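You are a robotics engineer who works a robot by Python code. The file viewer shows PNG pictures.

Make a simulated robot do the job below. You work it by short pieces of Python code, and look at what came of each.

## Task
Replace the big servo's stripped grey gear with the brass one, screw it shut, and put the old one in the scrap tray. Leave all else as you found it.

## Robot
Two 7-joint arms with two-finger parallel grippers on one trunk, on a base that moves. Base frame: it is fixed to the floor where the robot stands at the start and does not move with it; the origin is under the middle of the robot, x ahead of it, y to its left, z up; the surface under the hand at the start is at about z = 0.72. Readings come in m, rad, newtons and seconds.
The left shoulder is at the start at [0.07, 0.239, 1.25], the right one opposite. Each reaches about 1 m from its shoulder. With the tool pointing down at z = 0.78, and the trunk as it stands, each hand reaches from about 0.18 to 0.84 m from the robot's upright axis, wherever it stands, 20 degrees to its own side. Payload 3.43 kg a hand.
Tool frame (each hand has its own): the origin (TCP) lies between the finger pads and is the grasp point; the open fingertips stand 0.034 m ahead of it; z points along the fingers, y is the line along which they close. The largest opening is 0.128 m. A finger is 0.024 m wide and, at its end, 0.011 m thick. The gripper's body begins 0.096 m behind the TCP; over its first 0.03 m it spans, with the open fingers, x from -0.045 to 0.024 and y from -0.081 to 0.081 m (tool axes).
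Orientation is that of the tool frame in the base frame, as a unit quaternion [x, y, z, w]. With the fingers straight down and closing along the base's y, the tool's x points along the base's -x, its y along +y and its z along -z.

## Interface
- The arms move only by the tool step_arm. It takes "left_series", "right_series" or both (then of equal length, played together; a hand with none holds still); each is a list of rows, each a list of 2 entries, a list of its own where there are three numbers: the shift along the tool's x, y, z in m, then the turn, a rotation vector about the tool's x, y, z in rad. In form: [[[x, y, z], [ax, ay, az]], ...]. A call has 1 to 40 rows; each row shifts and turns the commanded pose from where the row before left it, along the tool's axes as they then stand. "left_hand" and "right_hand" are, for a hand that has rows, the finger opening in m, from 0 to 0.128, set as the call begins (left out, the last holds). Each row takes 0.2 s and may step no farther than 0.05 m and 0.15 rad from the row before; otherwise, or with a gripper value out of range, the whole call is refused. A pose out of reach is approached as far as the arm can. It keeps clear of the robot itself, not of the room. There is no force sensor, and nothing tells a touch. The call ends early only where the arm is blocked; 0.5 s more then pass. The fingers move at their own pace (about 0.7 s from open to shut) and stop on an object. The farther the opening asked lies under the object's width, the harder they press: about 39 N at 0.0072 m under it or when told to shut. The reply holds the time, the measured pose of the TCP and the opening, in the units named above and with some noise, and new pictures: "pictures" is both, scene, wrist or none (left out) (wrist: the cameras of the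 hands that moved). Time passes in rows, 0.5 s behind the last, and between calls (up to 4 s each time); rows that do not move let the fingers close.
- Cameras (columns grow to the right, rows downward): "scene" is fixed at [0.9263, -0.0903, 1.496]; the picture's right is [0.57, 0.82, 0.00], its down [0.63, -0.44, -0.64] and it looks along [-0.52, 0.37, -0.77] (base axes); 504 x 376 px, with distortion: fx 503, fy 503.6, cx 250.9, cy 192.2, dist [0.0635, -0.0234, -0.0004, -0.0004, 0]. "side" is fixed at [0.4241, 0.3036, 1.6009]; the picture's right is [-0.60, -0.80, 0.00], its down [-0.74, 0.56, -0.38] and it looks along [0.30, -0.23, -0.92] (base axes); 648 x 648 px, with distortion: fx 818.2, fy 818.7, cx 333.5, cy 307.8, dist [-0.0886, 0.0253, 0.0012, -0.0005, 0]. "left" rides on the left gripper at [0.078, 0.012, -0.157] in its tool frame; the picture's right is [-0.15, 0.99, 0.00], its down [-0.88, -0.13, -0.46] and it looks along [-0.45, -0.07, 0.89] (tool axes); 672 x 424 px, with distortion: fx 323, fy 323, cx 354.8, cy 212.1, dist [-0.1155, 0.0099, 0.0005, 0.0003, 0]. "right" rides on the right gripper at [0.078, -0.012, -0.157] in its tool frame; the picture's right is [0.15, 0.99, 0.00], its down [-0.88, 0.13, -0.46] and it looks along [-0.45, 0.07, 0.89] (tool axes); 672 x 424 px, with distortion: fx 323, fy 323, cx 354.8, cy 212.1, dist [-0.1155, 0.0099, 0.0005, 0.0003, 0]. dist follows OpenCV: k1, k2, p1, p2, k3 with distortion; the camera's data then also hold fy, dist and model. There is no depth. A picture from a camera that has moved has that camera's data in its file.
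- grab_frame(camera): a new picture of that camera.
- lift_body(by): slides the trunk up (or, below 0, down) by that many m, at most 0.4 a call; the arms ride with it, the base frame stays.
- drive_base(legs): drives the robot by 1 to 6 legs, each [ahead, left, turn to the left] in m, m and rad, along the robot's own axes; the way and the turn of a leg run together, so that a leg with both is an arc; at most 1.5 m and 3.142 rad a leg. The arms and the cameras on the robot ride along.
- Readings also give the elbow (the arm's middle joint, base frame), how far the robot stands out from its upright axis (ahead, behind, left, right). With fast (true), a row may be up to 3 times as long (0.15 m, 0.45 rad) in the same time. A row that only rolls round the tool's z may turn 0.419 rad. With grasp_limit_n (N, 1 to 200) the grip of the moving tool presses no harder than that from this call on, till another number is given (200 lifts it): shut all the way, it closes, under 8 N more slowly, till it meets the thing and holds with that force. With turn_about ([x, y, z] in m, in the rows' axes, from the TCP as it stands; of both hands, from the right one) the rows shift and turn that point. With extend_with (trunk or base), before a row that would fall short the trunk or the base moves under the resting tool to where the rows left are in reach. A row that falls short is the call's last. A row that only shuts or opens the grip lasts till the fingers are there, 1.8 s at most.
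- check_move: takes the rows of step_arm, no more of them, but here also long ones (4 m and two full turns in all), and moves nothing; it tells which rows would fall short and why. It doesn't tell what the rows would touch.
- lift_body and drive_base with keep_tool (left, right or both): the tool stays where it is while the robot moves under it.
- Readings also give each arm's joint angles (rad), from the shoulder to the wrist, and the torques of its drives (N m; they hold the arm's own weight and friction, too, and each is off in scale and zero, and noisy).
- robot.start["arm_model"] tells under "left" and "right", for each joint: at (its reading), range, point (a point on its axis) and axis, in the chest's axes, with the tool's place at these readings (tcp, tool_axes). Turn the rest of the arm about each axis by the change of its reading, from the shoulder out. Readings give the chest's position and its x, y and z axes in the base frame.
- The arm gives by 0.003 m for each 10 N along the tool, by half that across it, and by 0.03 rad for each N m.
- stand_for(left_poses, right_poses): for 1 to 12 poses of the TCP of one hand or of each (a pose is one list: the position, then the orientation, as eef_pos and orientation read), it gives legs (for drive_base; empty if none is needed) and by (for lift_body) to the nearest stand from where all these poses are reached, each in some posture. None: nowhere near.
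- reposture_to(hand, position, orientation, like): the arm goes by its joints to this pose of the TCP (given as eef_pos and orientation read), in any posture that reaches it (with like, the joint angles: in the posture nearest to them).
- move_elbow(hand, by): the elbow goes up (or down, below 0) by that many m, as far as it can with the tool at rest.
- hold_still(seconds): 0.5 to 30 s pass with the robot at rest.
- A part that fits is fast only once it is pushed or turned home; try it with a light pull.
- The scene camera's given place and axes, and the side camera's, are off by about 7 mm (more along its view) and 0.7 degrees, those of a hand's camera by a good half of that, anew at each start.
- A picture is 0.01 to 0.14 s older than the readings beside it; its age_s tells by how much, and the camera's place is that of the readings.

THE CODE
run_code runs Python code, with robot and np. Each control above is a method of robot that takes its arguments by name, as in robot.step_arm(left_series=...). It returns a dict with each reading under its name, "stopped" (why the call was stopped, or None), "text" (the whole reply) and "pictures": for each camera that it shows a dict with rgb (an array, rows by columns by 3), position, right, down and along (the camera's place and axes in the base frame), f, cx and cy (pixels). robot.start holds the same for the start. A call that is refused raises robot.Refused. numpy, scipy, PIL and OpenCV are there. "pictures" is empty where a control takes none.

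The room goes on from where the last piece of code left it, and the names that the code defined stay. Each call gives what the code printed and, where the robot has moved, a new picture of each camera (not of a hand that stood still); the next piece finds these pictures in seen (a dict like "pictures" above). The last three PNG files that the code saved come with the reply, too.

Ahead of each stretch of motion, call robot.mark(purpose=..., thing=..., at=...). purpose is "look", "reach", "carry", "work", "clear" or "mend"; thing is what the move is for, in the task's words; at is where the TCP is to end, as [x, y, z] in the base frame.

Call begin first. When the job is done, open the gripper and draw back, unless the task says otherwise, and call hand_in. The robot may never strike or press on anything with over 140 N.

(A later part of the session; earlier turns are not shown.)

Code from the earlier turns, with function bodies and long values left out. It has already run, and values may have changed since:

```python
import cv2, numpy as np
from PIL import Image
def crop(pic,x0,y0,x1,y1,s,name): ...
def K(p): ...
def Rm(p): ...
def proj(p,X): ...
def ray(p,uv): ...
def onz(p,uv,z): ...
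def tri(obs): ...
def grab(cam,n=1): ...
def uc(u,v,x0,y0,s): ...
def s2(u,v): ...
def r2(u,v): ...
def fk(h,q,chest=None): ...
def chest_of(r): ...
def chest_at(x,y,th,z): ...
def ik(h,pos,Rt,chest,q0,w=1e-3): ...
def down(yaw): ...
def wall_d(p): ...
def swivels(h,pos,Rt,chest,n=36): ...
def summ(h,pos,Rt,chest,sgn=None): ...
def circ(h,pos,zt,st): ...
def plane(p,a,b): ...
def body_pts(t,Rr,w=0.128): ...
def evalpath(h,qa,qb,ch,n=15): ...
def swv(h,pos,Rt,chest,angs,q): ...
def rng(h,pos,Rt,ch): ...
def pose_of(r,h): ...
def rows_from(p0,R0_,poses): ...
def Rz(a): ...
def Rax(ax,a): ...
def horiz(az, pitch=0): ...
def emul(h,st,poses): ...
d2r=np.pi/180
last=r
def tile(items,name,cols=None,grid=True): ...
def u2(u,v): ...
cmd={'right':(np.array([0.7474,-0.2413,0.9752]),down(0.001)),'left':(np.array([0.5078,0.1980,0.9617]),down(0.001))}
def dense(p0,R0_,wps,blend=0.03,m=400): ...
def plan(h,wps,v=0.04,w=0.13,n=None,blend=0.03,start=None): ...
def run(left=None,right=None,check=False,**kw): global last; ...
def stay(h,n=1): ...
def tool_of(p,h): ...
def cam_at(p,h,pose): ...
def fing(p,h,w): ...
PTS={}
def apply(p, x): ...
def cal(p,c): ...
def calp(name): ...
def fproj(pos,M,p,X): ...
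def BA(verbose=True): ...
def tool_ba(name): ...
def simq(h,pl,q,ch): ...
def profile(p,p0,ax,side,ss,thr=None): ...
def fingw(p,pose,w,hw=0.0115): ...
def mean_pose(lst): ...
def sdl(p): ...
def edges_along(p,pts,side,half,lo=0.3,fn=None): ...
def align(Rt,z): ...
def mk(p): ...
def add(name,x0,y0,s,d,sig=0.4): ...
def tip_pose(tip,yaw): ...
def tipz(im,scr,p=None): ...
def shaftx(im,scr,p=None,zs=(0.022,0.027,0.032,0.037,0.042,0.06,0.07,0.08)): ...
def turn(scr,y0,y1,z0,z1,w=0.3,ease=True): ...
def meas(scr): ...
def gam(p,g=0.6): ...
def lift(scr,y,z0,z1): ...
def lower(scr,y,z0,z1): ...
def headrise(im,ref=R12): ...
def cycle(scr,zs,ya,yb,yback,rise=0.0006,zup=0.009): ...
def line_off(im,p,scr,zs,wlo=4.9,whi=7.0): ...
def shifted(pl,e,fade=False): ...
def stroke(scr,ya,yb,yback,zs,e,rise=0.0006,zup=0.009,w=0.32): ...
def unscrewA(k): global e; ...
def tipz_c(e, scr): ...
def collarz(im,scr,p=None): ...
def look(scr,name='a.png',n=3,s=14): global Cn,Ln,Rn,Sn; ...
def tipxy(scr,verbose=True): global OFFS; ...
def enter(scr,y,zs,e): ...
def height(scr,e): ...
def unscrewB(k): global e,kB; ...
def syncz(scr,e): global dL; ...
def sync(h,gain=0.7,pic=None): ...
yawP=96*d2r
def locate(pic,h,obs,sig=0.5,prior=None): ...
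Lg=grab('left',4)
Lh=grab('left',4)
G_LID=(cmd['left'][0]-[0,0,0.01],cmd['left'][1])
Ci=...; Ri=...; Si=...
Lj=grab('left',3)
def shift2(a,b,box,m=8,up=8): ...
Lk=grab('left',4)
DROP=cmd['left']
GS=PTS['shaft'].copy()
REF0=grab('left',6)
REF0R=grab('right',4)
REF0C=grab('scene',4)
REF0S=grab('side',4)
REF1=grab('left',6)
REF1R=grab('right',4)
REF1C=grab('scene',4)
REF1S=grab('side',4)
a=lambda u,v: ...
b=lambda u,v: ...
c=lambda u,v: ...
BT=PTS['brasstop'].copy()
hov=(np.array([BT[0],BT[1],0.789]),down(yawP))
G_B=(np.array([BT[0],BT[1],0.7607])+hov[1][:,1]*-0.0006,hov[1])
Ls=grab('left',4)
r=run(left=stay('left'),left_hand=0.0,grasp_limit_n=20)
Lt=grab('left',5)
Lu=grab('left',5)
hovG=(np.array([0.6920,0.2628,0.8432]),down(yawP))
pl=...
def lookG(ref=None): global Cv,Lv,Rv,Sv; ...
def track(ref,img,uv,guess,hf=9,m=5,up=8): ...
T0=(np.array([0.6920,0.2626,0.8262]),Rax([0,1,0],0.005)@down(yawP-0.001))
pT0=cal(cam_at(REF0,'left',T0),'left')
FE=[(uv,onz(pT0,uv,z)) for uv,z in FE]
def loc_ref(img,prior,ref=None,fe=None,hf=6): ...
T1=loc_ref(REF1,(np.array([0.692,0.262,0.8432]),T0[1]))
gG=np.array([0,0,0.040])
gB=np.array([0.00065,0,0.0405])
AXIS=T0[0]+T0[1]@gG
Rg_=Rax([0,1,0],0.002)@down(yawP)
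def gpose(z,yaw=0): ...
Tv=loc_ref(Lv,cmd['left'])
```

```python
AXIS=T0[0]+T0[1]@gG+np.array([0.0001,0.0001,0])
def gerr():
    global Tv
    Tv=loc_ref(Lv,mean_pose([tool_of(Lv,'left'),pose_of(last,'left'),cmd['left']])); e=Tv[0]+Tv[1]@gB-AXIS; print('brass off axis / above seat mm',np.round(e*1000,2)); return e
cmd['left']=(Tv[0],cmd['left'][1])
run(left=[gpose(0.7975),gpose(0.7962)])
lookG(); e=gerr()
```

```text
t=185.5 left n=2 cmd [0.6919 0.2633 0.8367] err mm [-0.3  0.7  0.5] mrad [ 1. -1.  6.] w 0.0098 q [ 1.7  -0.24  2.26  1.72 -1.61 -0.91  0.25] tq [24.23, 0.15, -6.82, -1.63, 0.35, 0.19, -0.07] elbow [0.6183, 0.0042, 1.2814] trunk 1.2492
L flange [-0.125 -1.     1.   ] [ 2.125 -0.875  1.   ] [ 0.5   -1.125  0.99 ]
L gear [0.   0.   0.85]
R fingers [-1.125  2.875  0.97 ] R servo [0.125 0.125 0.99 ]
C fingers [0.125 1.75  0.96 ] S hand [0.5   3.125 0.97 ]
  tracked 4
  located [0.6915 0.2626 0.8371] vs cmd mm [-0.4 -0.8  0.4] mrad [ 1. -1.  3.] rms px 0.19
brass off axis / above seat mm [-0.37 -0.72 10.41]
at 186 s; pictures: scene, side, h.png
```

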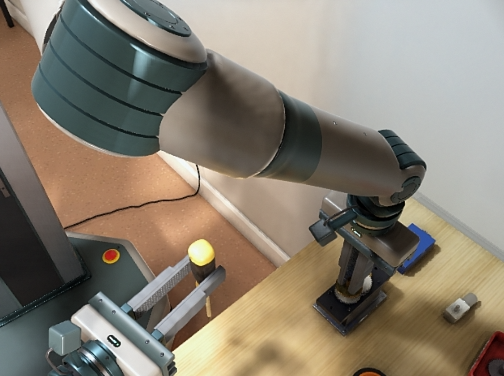

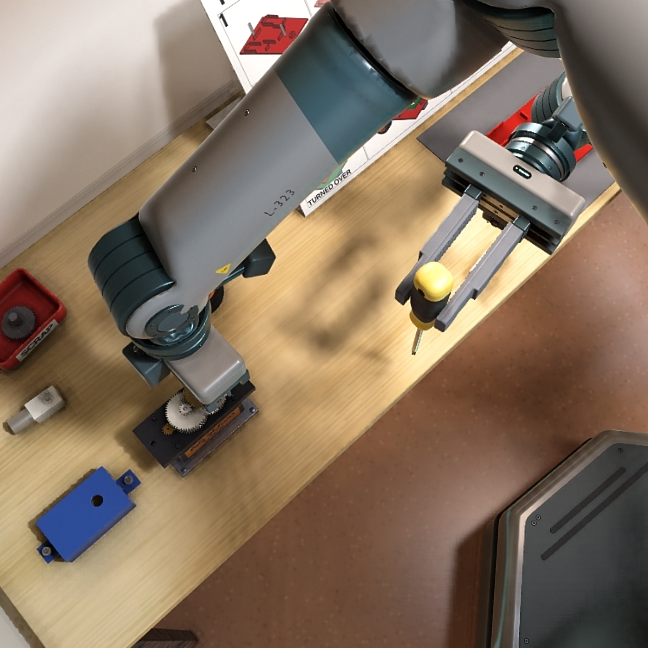

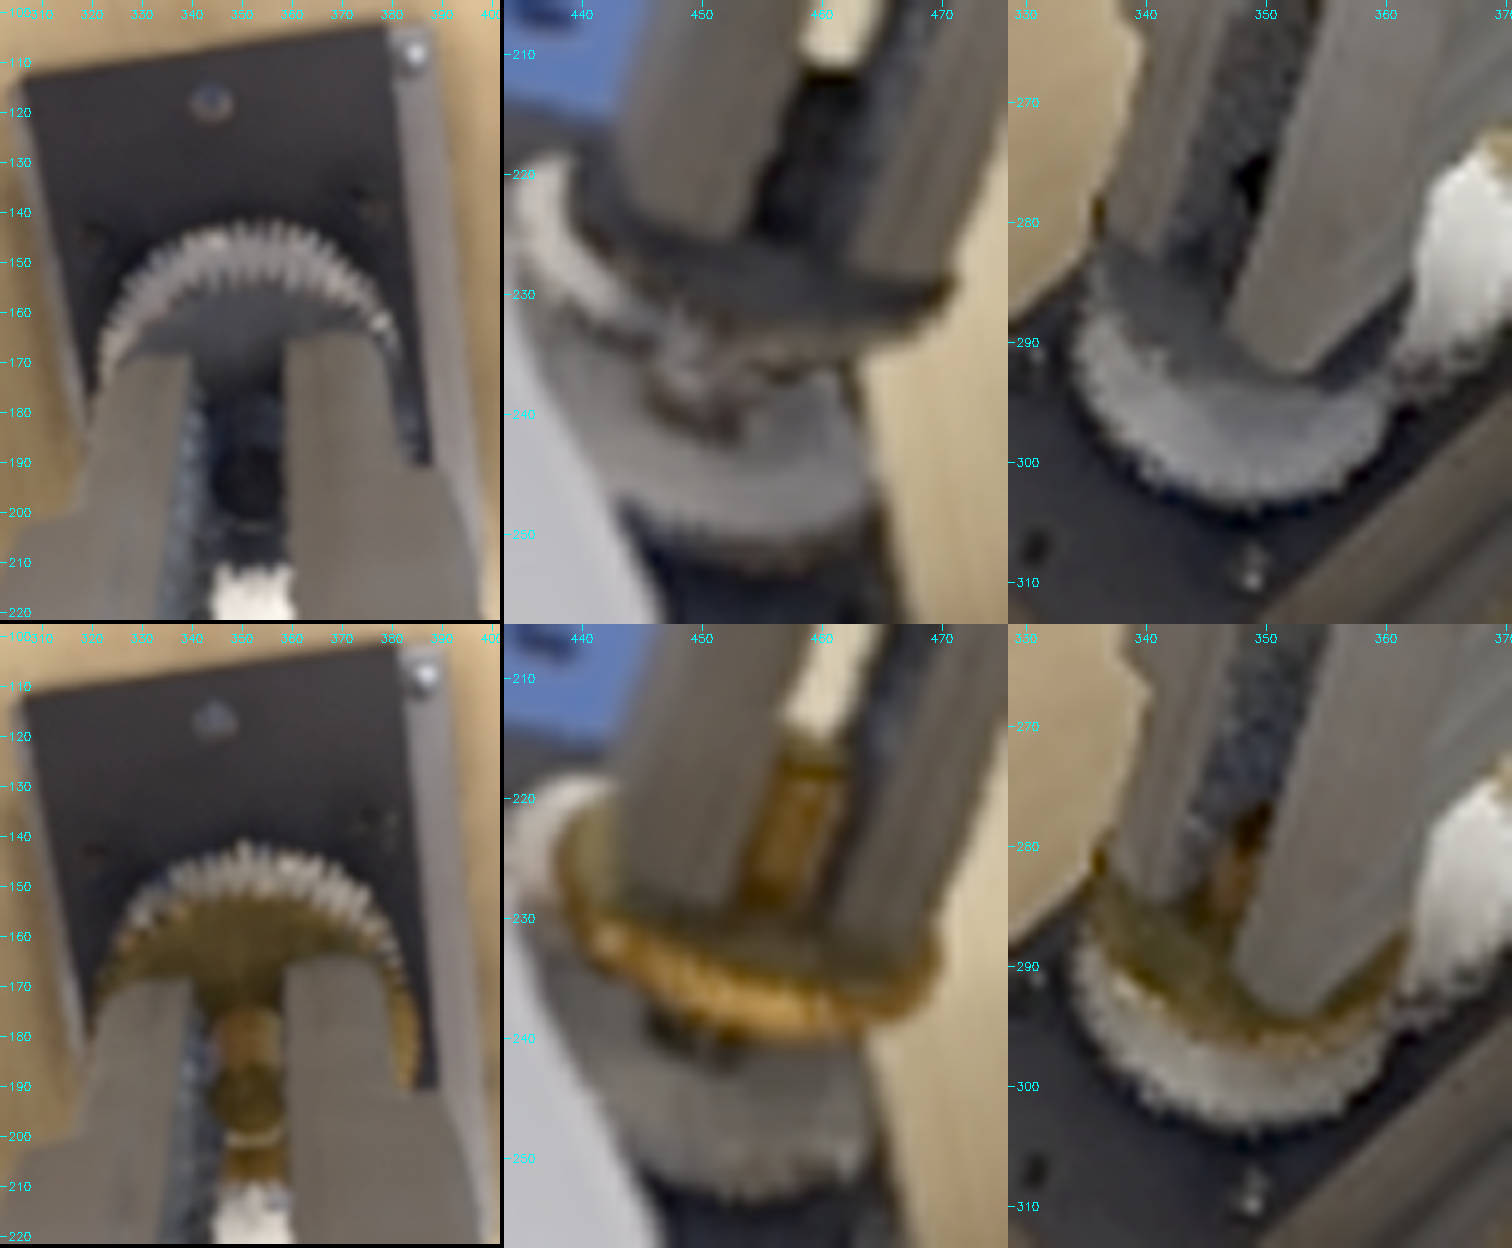

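```python
Rprev=Rv; Cprev=Cv
c0_=cmd['left']; dxy=-np.array([e[0],e[1],0])
run(left=[(c0_[0]+dxy+[0,0,z],c0_[1]) for z in (0.0005,-0.001,-0.0025,-0.004)])
lookG((REF0,REF0R,REF0C,REF0S)); e=gerr()
print('R since last',shift2(Rprev,Rv,(445,175,490,205)),'C',shift2(Cprev,Cv,(335,255,365,280)))
```

```text
t=186.7 left n=4 cmd [0.6923 0.2641 0.8327] err mm [ 0.9 -0.4 -1.8] mrad [ 3. -2.  6.] w 0.0098 q [ 1.69 -0.24  2.26  1.72 -1.6  -0.9   0.24] tq [26.64, -1.95, -7.04, -1.82, 0.27, -0.31, -0.04] elbow [0.6216, 0.0048, 1.2767] trunk 1.248
L flange [ 1.375 -3.25   1.   ] [-0.375 -2.75   1.   ] [ 0.125 -3.125  0.99 ]
L gear [ 0.    -0.125  0.88 ]
R fingers [ 0.875 -4.625  0.98 ] R servo [0.    0.125 1.   ]
C fingers [ 0.75 -2.25  0.96] S hand [ 0.   -0.75  0.99]
  tracked 4
  located [0.6917 0.2632 0.8323] vs cmd mm [-0.6 -0.8 -0.4] mrad [ 3. -1.  4.] rms px 0.39
brass off axis / above seat mm [-0.13 -0.    5.62]
R since last [-1.125  3.     0.97 ] C [0.    1.625 0.98 ]
at 187 s; pictures: scene, left, side, h.png
```

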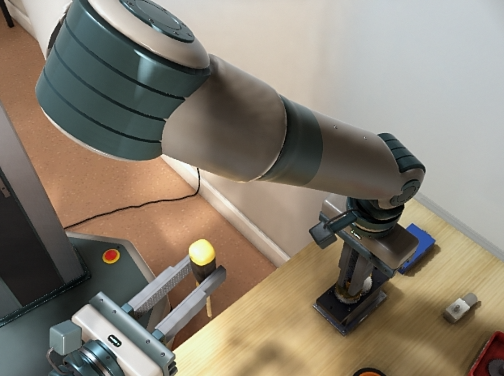

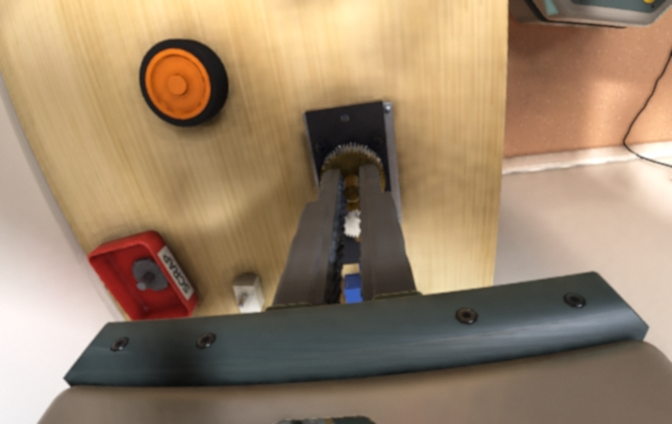

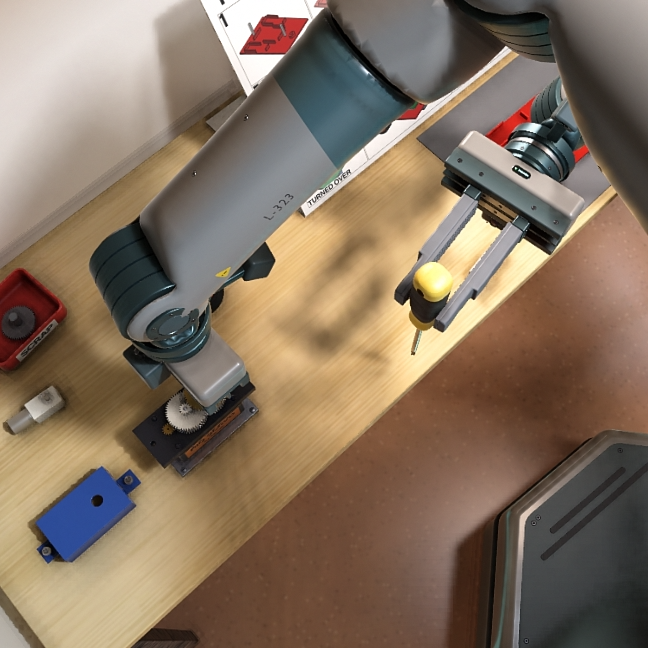

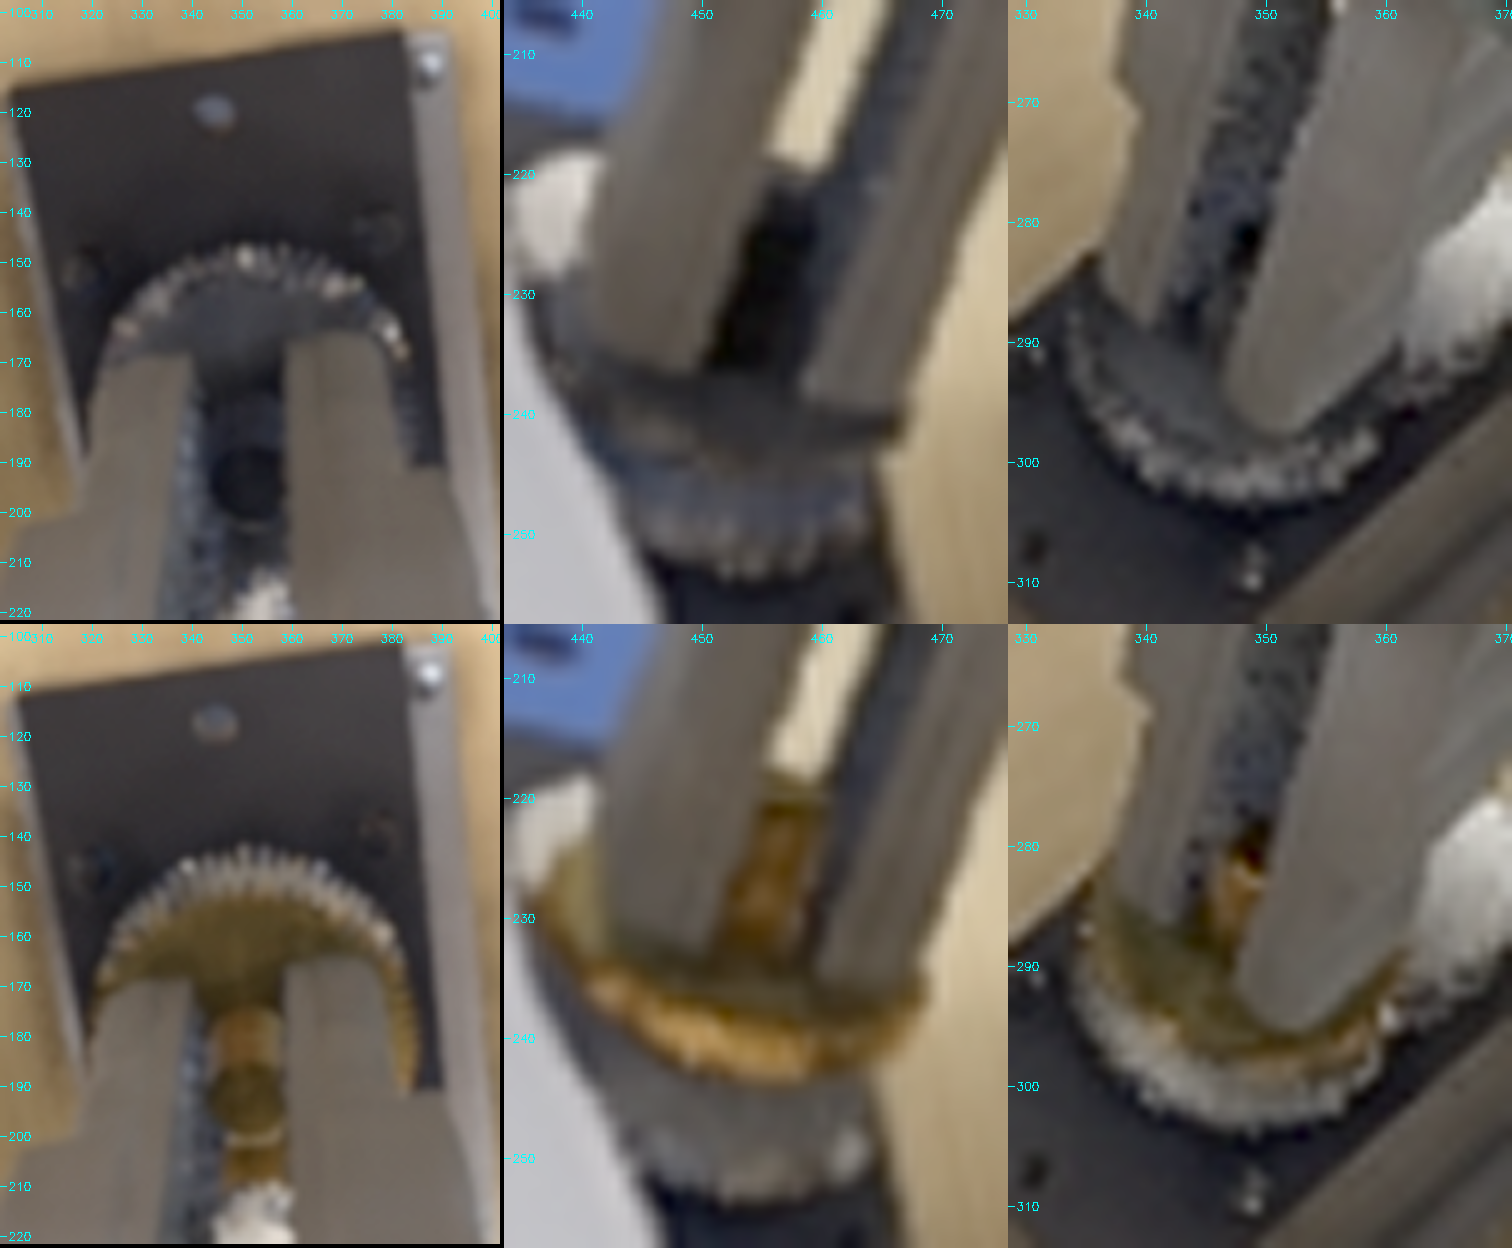

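```python
robot.mark(purpose='work',thing='brass gear',at=[GS[0],GS[1],0.8262])
c0_=cmd['left']; gp=c0_[0]+c0_[1]@gB
def tw(dz,a): Rr=Rz(a*d2r)@c0_[1]; return (gp+[0,0,dz]-Rr@gB,Rr)
run(left=[tw(-0.0012,0),tw(-0.002,2),tw(-0.0028,4),tw(-0.0036,6),tw(-0.0048,8),tw(-0.006,8),tw(-0.0068,8)])
lookG((REF0,REF0R,REF0C,REF0S)); e=gerr()
```

```text
t=188.1 left n=7 cmd [0.6922 0.2641 0.8259] err mm [0.5 1.  0.2] mrad [-8. -3.  2.] w 0.0098 q [ 1.67 -0.22  2.27  1.7  -1.59 -0.9   0.38] tq [25.72, 0.28, -6.51, -1.27, 0.3, -0.2, 0.0] elbow [0.6165, 0.011, 1.2731] trunk 1.2525
L flange [ 7.5  -6.    0.97] [7.75 2.5  0.97] [ 7.75 -2.25  0.97]
L gear [ 0.   -0.25  0.81]
R fingers [-1.25  -0.625  0.79 ] R servo [0.    0.125 0.99 ]
C fingers [ 0.   -2.25  0.74] S hand [ 1.625 -1.625  0.86 ]
  tracked 4
  located [0.6915 0.2639 0.8261] vs cmd mm [-0.7 -0.2  0.2] mrad [-5. -6. -1.] rms px 0.6
brass off axis / above seat mm [-0.05  0.32 -0.59]
at 188 s; pictures: scene, left, side, h.png
```

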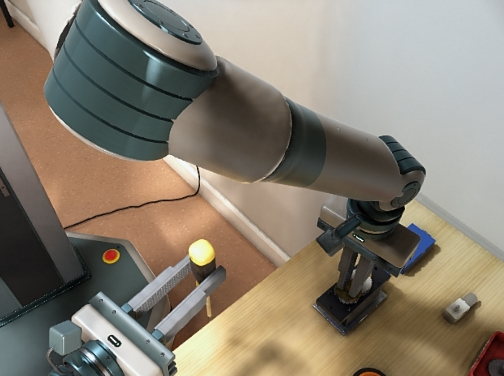

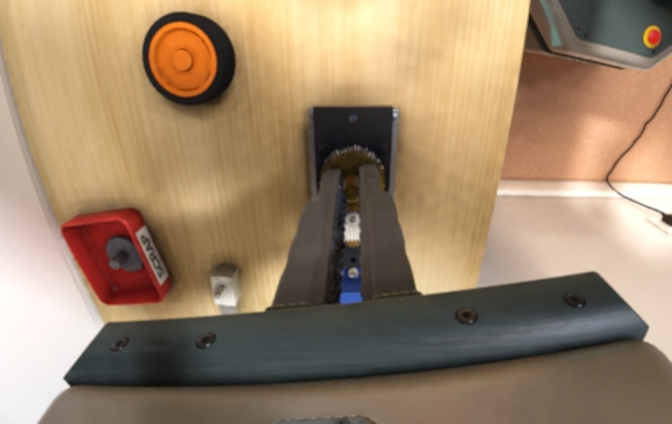

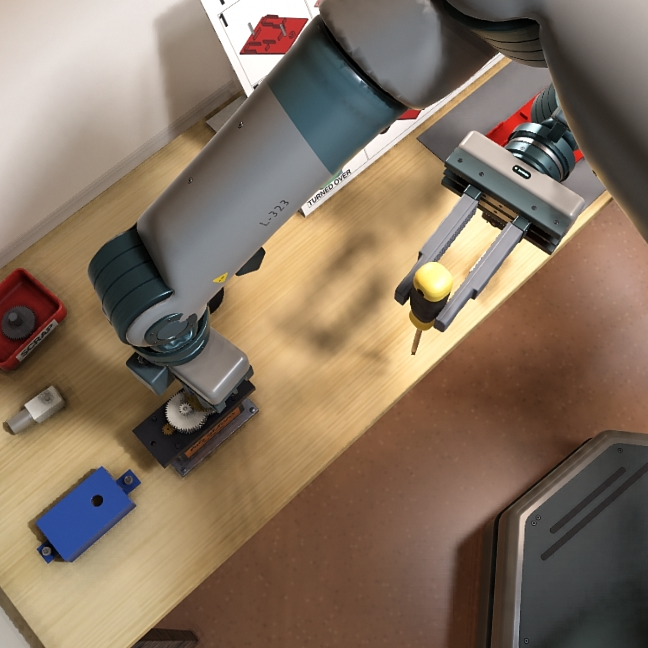

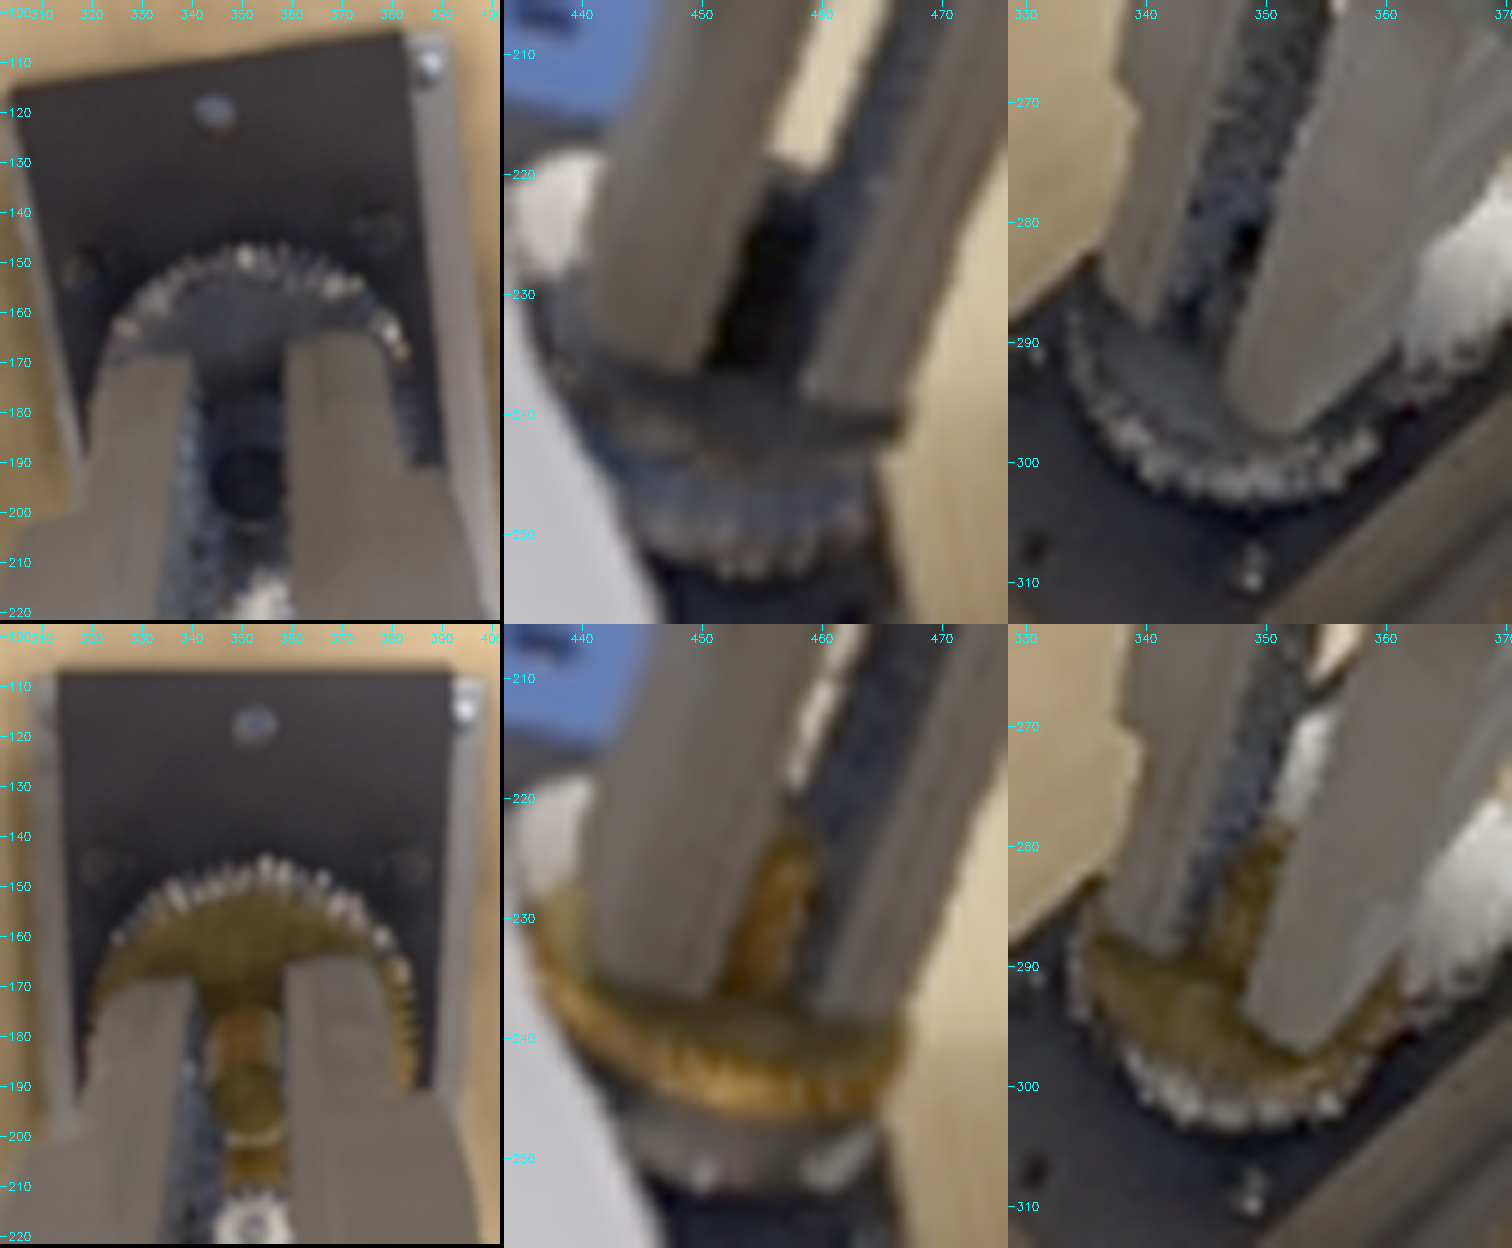

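```python
Rprev=Rv
run(left=[tw(-0.008,8),tw(-0.0088,8)])
Rv=grab('right',3); print('R since last',shift2(Rprev,Rv,(445,175,490,205)),shift2(Rprev,Rv,(438,236,468,250),m=3))
robot.mark(purpose='clear',thing='brass gear',at=[GS[0],GS[1],0.865])
run(left=stay('left'),left_hand=0.028)
hovL=(np.array([DROP[0][0],DROP[0][1],0.80]),DROP[1])
p0=cmd['left'][0]
pl=plan('left',[(np.array([p0[0],p0[1],0.868]),cmd['left'][1]),(np.array([hovL[0][0],hovL[0][1]-0.008,0.868]),DROP[1]),hovL],v=0.03,blend=0.016)
print(np.round([p+Rr[:,2]*0.034 for p,Rr in pl],3))
robot.mark(purpose='reach',thing='servo lid',at=DROP[0].tolist())
run(left=pl,left_hand=0.072)
Lw=grab('left',5); Sw=grab('side',5); Cw=grab('scene',5); Rw=grab('right',5)
tile([(gam(x),200,400,(36,32),8) for x in (Si,)]+[(gam(Ci),352,288,(24,21),12),(gam(Ri),452,238,(24,21),12),(gam(Sw),200,400,(36,32),8),(gam(Cw),352,288,(24,21),12),(gam(Rw),452,238,(24,21),12)],'seated.png',3)
```

```text
t=188.6 left n=2 cmd [0.6922 0.2641 0.8239] err mm [0.5 0.9 2.2] mrad [-8. -3.  4.] w 0.0098 q [ 1.67 -0.22  2.27  1.7  -1.59 -0.9   0.38] tq [23.47, -1.08, -6.11, -2.23, 0.4, -0.18, 0.09] elbow [0.6206, 0.0109, 1.2774] trunk 1.2526
R since last [0.125 0.25  0.99 ] [0.125 0.125 0.96 ]
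t=189.2 left n=1 cmd [0.6922 0.2641 0.8239] err mm [ 0.7  0.4 -1.3] mrad [-8. -0.  4.] w 0.028 q [ 1.67 -0.22  2.27  1.7  -1.59 -0.9   0.38] tq [26.19, -0.72, -7.21, -1.01, 0.31, -0.07, -0.02] elbow [0.6223, 0.0099, 1.2728] trunk 1.2524
[[0.692 0.264 0.802]
 [0.692 0.265 0.825]
 [0.689 0.29  0.834]
 [0.686 0.319 0.834]
 [0.683 0.348 0.834]
 [0.681 0.377 0.834]
 [0.678 0.406 0.834]
 [0.675 0.429 0.821]
 [0.675 0.433 0.792]
 [0.675 0.435 0.773]
 [0.675 0.436 0.766]]
t=192.5 left n=11 cmd [0.6754 0.4359 0.8   ] err mm [-0.3 -0.9 -1.3] mrad [-4. -3.  3.] w 0.072 q [ 1.57  0.14  2.21  1.4  -1.7  -0.94  0.17] tq [27.24, -0.35, -7.2, -1.47, 0.21, -0.07, -0.08] elbow [0.62, 0.1615, 1.2327] trunk 1.2493
at 192 s; pictures: scene, left, side, seated.png
```

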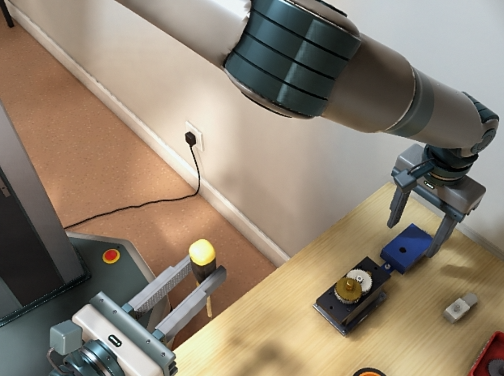

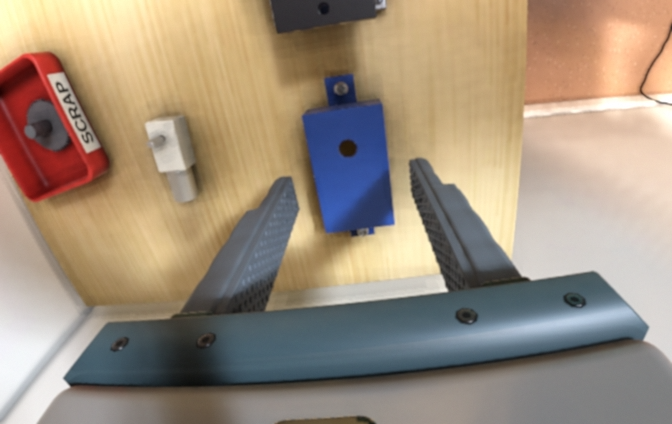

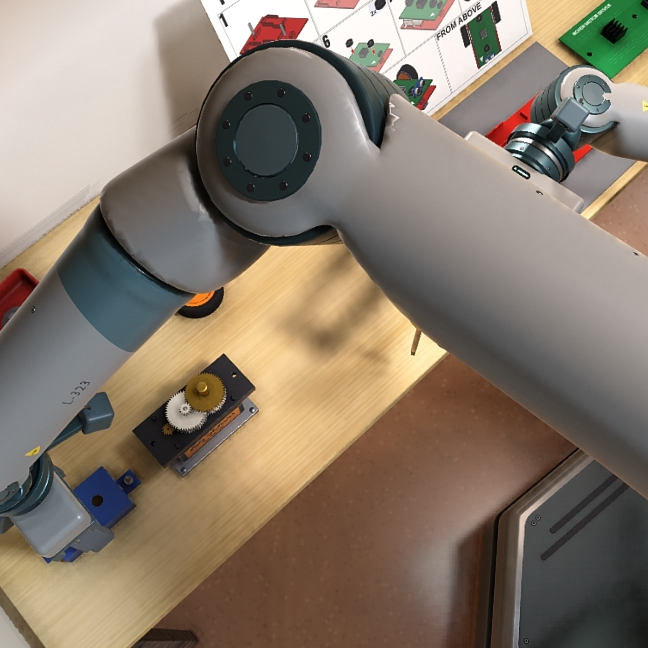

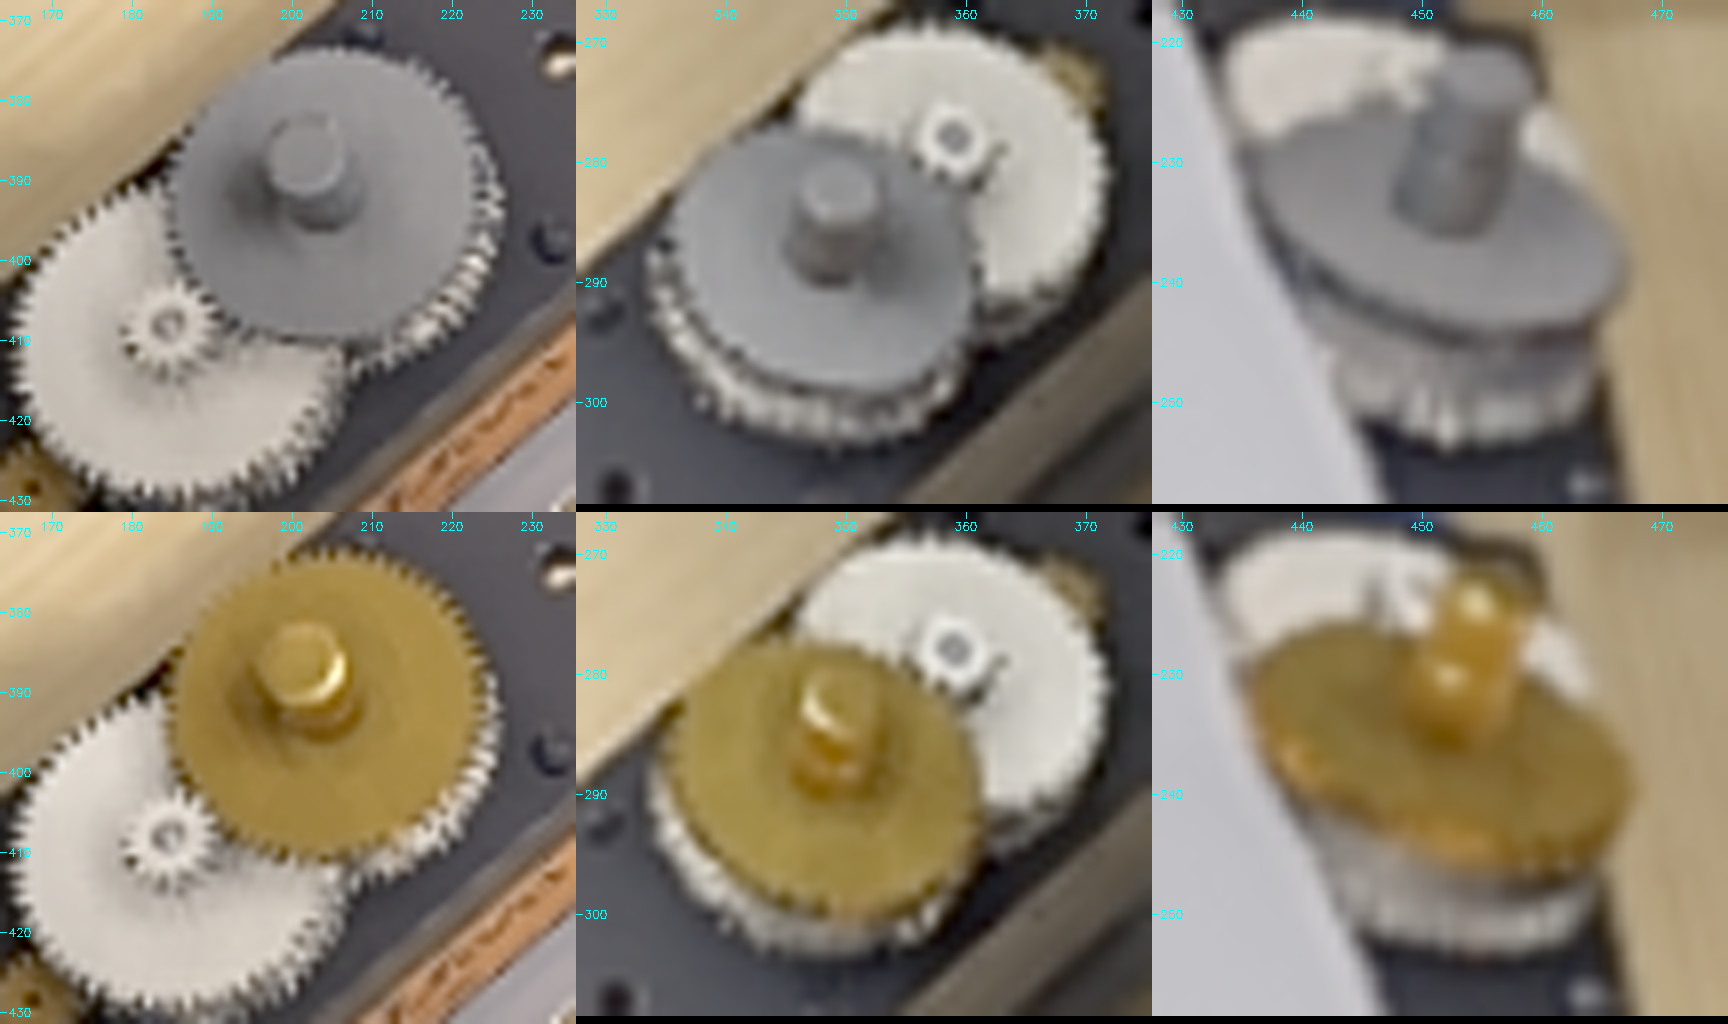

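```python
sync('left',pic=Lw)
run(left=plan('left',[DROP],v=0.018),left_hand=0.066)
Lx=grab('left',4); sh=shift2(Lg,Lx,(293,118,325,150)); print('lid vs first grip',sh,shift2(Lg,Lx,(385,235,412,270)),shift2(Lg,Lx,(310,245,345,275)),'vs release',shift2(Lk,Lx,(330,155,364,188)),shift2(Lj,Lx,(330,155,364,188)))
tile([(gam(x),355,170,(70,105),4) for x in (Lj,Lk,Lx)],'lid.png')
```

```text
sync left [ 0.3  0.6 -1.5] [-3. -2.  3.]
t=193.8 left n=5 cmd [0.6754 0.4359 0.7567] err mm [ 0.1  0.1 -2.3] mrad [-4.  0.  3.] w 0.0669 q [ 1.46  0.13  2.19  1.33 -1.61 -0.96  0.19] tq [25.33, 0.33, -7.19, -1.34, 0.28, -0.03, -0.04] elbow [0.6159, 0.1594, 1.1874] trunk 1.249
lid vs first grip [8.    2.375 0.69 ] [-0.25   2.125  0.85 ] [-0.25  6.5   0.74] vs release [0.125 2.125 1.   ] [-0.375  1.375  1.   ]
at 194 s; pictures: scene, left, side, lid.png
```

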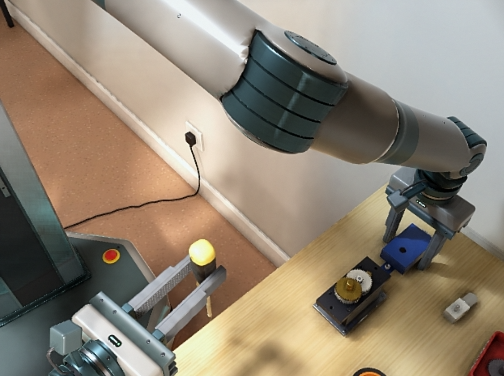

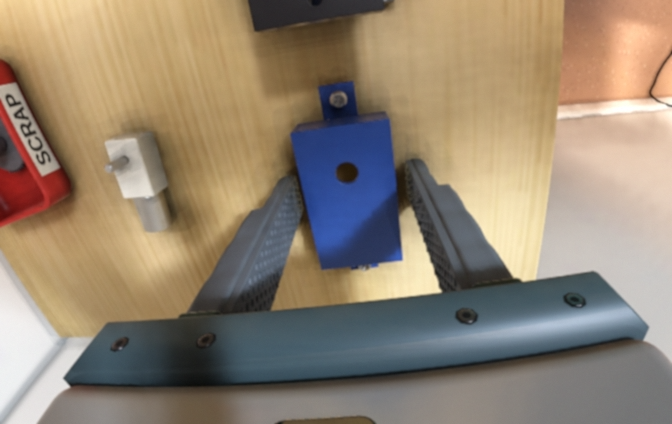

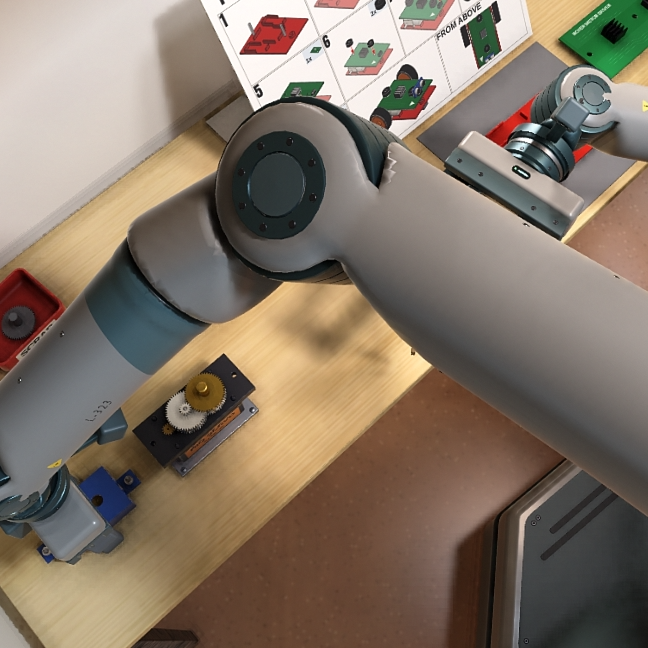

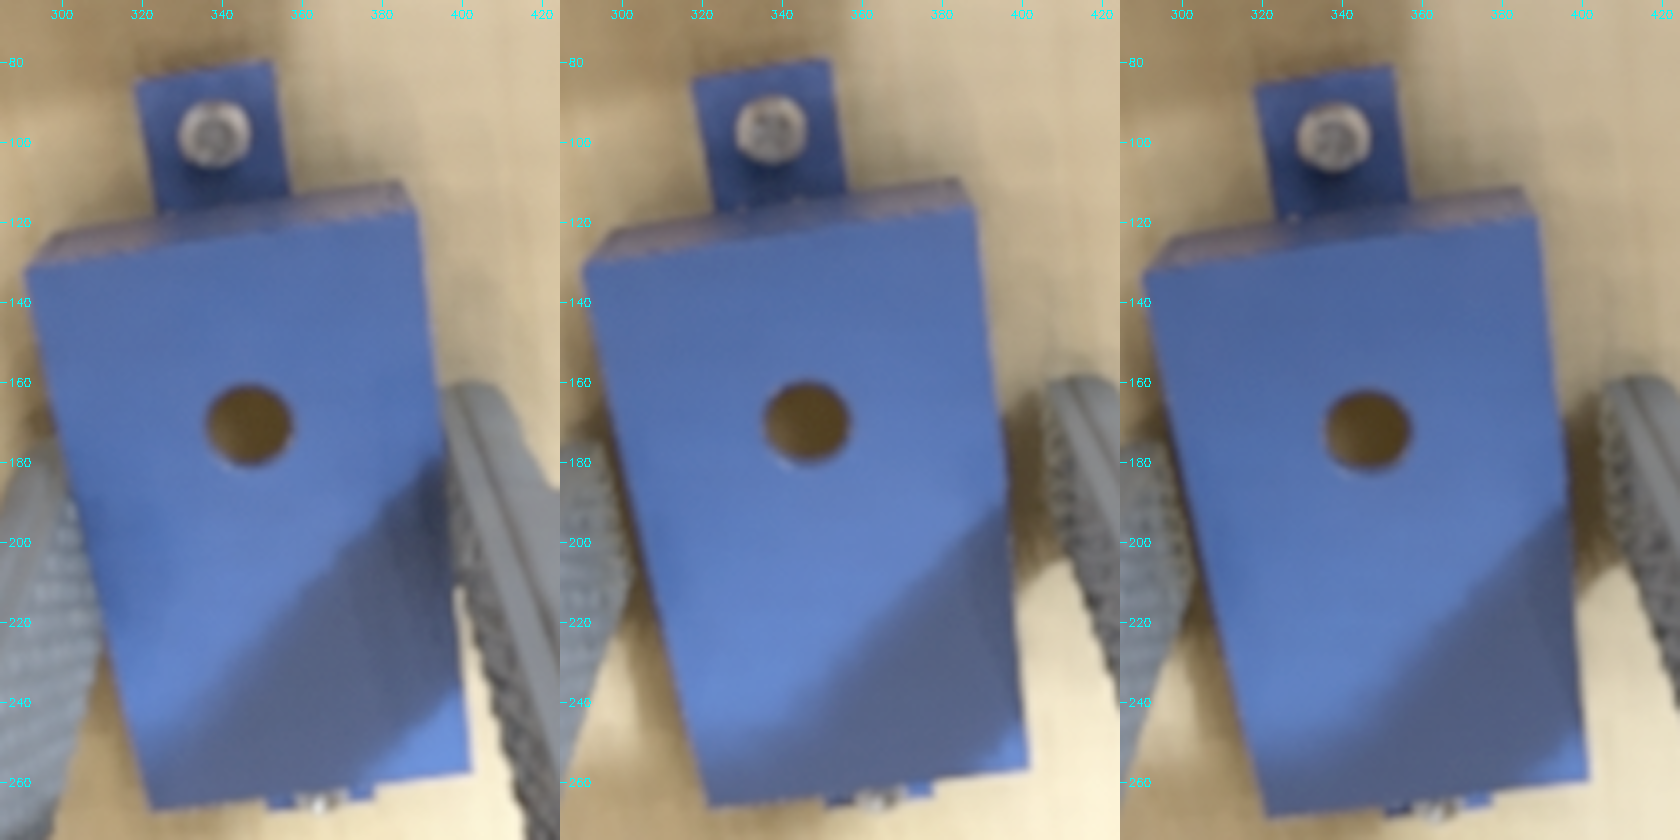

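```python
import inspect
Lk=grab('left',3); Rk=grab('right',3); Sk=grab('side',3); Ck=grab('scene',3)
Image.fromarray(Lk['rgb']).save('k1.png'); Image.fromarray(Sk['rgb']).save('k2.png'); Image.fromarray(np.vstack([Lg['rgb'],Lj['rgb']])).save('k3.png')
```

```text
at 194 s; pictures: k1.png, k2.png, k3.png
```

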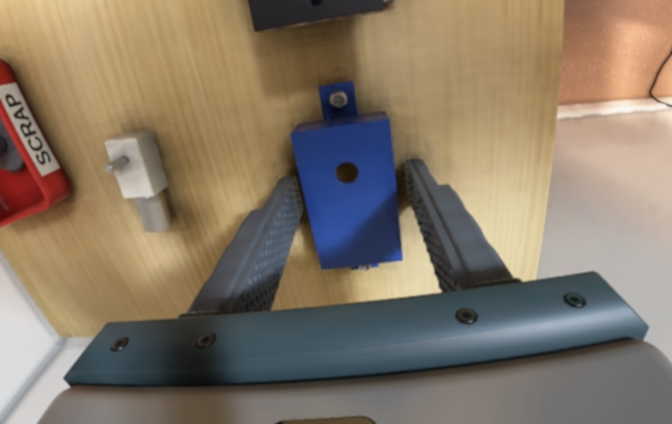

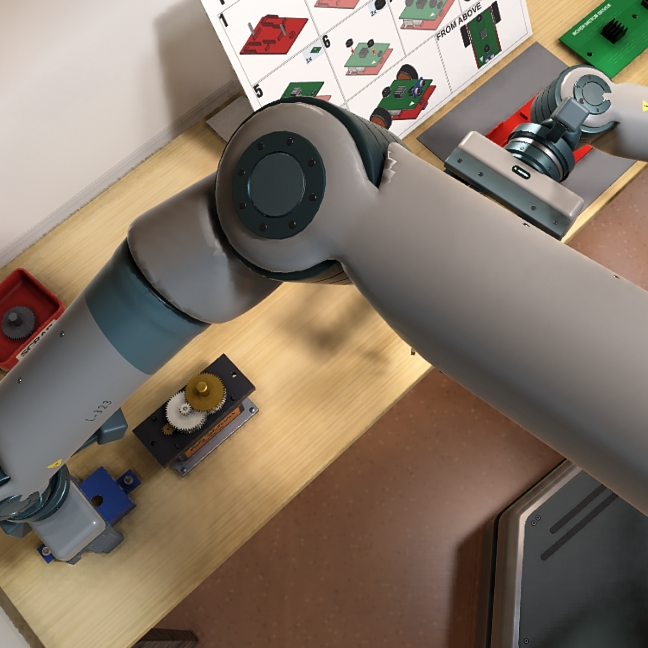

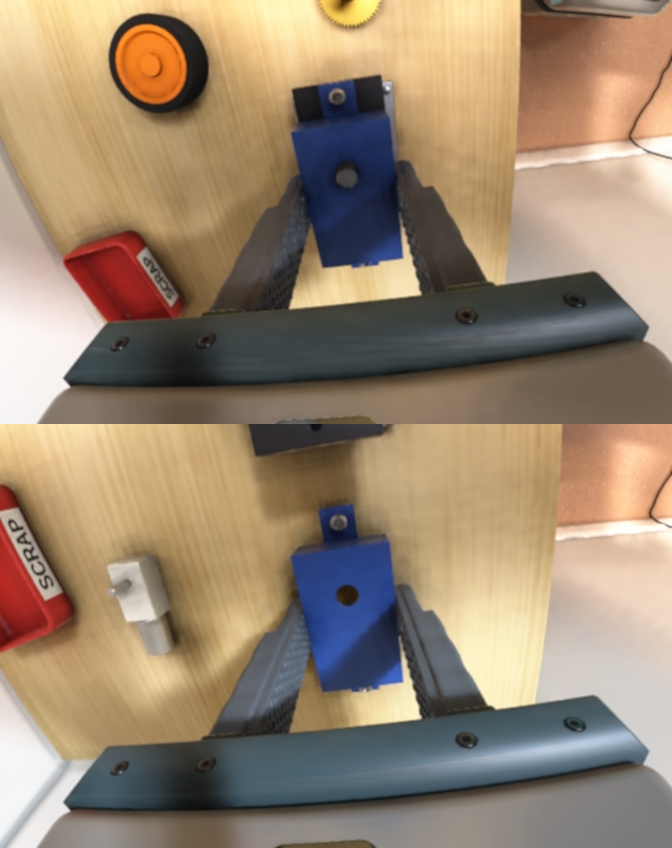

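```python
robot.mark(purpose='reach',thing='servo lid',at=[float(x) for x in cmd['left'][0]])
run(left=stay('left',1),left_hand=0.0,grasp_limit_n=25)
Ly=grab('left',3)
print('lid vs Lj',shift2(Lj,Ly,(296,82,402,200)),'vs Lg',shift2(Lg,Ly,(322,84,356,112)), shift2(Lj,Ly,(322,84,356,112)), shift2(Lj,Ly,(315,240,405,275)))
```

```text
t=194.8 left n=1 cmd [0.6754 0.4359 0.7567] err mm [-0.1 -0.3 -2.6] mrad [-4. -3.  3.] w 0.0514 q [ 1.46  0.13  2.19  1.33 -1.61 -0.96  0.19] tq [25.0, 1.63, -6.99, -1.34, 0.14, -0.25, 0.1] elbow [0.6142, 0.1616, 1.1849] trunk 1.249
lid vs Lj [0.25  1.375 0.99 ] vs Lg [1.   4.   0.86] [0.    1.875 0.96 ] [-0.125  2.375  1.   ]
at 195 s; pictures: scene, left, side
```

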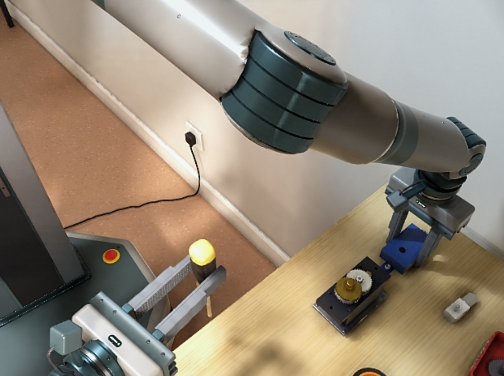

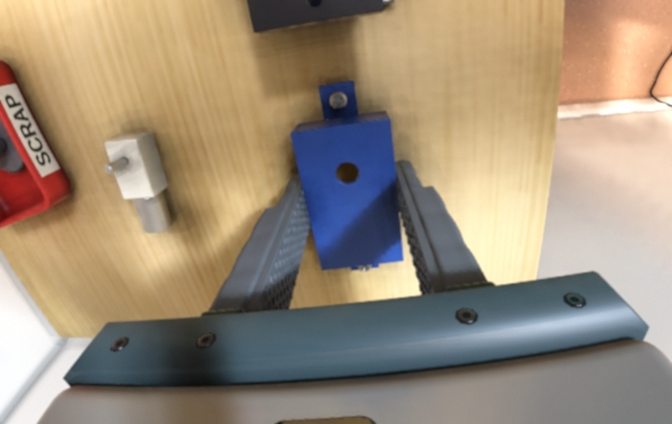

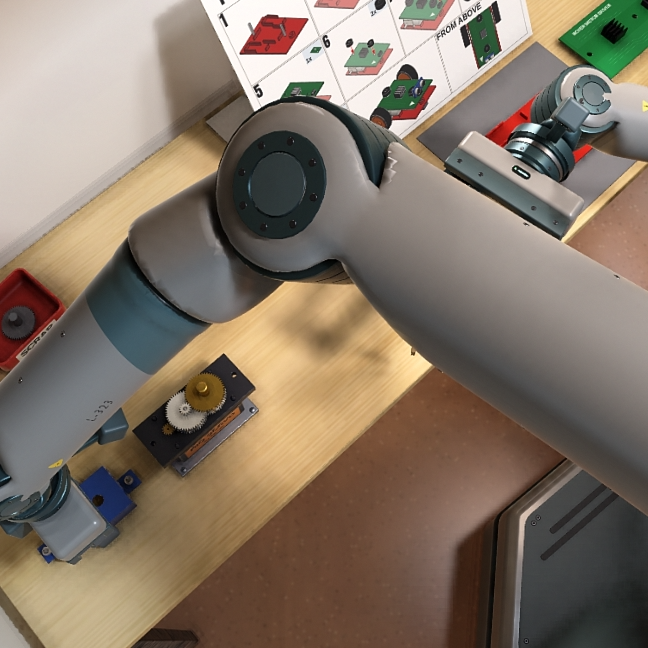

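```python
tile([(Lg,347,175,(70,105),4),(Lj,347,175,(70,105),4),(Ly,347,175,(70,105),4)],'a.png')
print(tool_of(Lg,'left')[0],G_LID[0],tool_of(Lh,'left')[0],tool_of(Lj,'left')[0],tool_of(Ly,'left')[0])
pg=cal(cam_at(Lg,'left',G_LID),'left')
for k in ['lid1','lid2','lid3','lid4']: print(k,PTS[k],proj(pg,PTS[k]))
print(FE)
```

```text
[0.6903 0.2822 0.8061] [0.6903 0.2814 0.8073] [0.6897 0.2814 0.8154] [0.6757 0.4358 0.7571] [0.6749 0.4346 0.7541]
lid1 [0.6694 0.2357 0.7952] [[388.2984 116.2078]]
lid2 [0.7203 0.2412 0.7952] [[290.4925 131.6772]]
lid3 [0.7112 0.3276 0.7952] [[322.6291 266.2146]]
lid4 [0.6602 0.3222 0.7952] [[402.8427 255.9759]]
[((303.5, 115.5), array([0.7214, 0.2221, 0.7703])), ((381.8, 103.0), array([0.671 , 0.2166, 0.7703])), ((344.3, 119.8), array([0.6953, 0.2262, 0.7703])), ((387.5, 110.5), array([0.6632, 0.2288, 0.7268]))]
at 195 s; pictures: a.png
```

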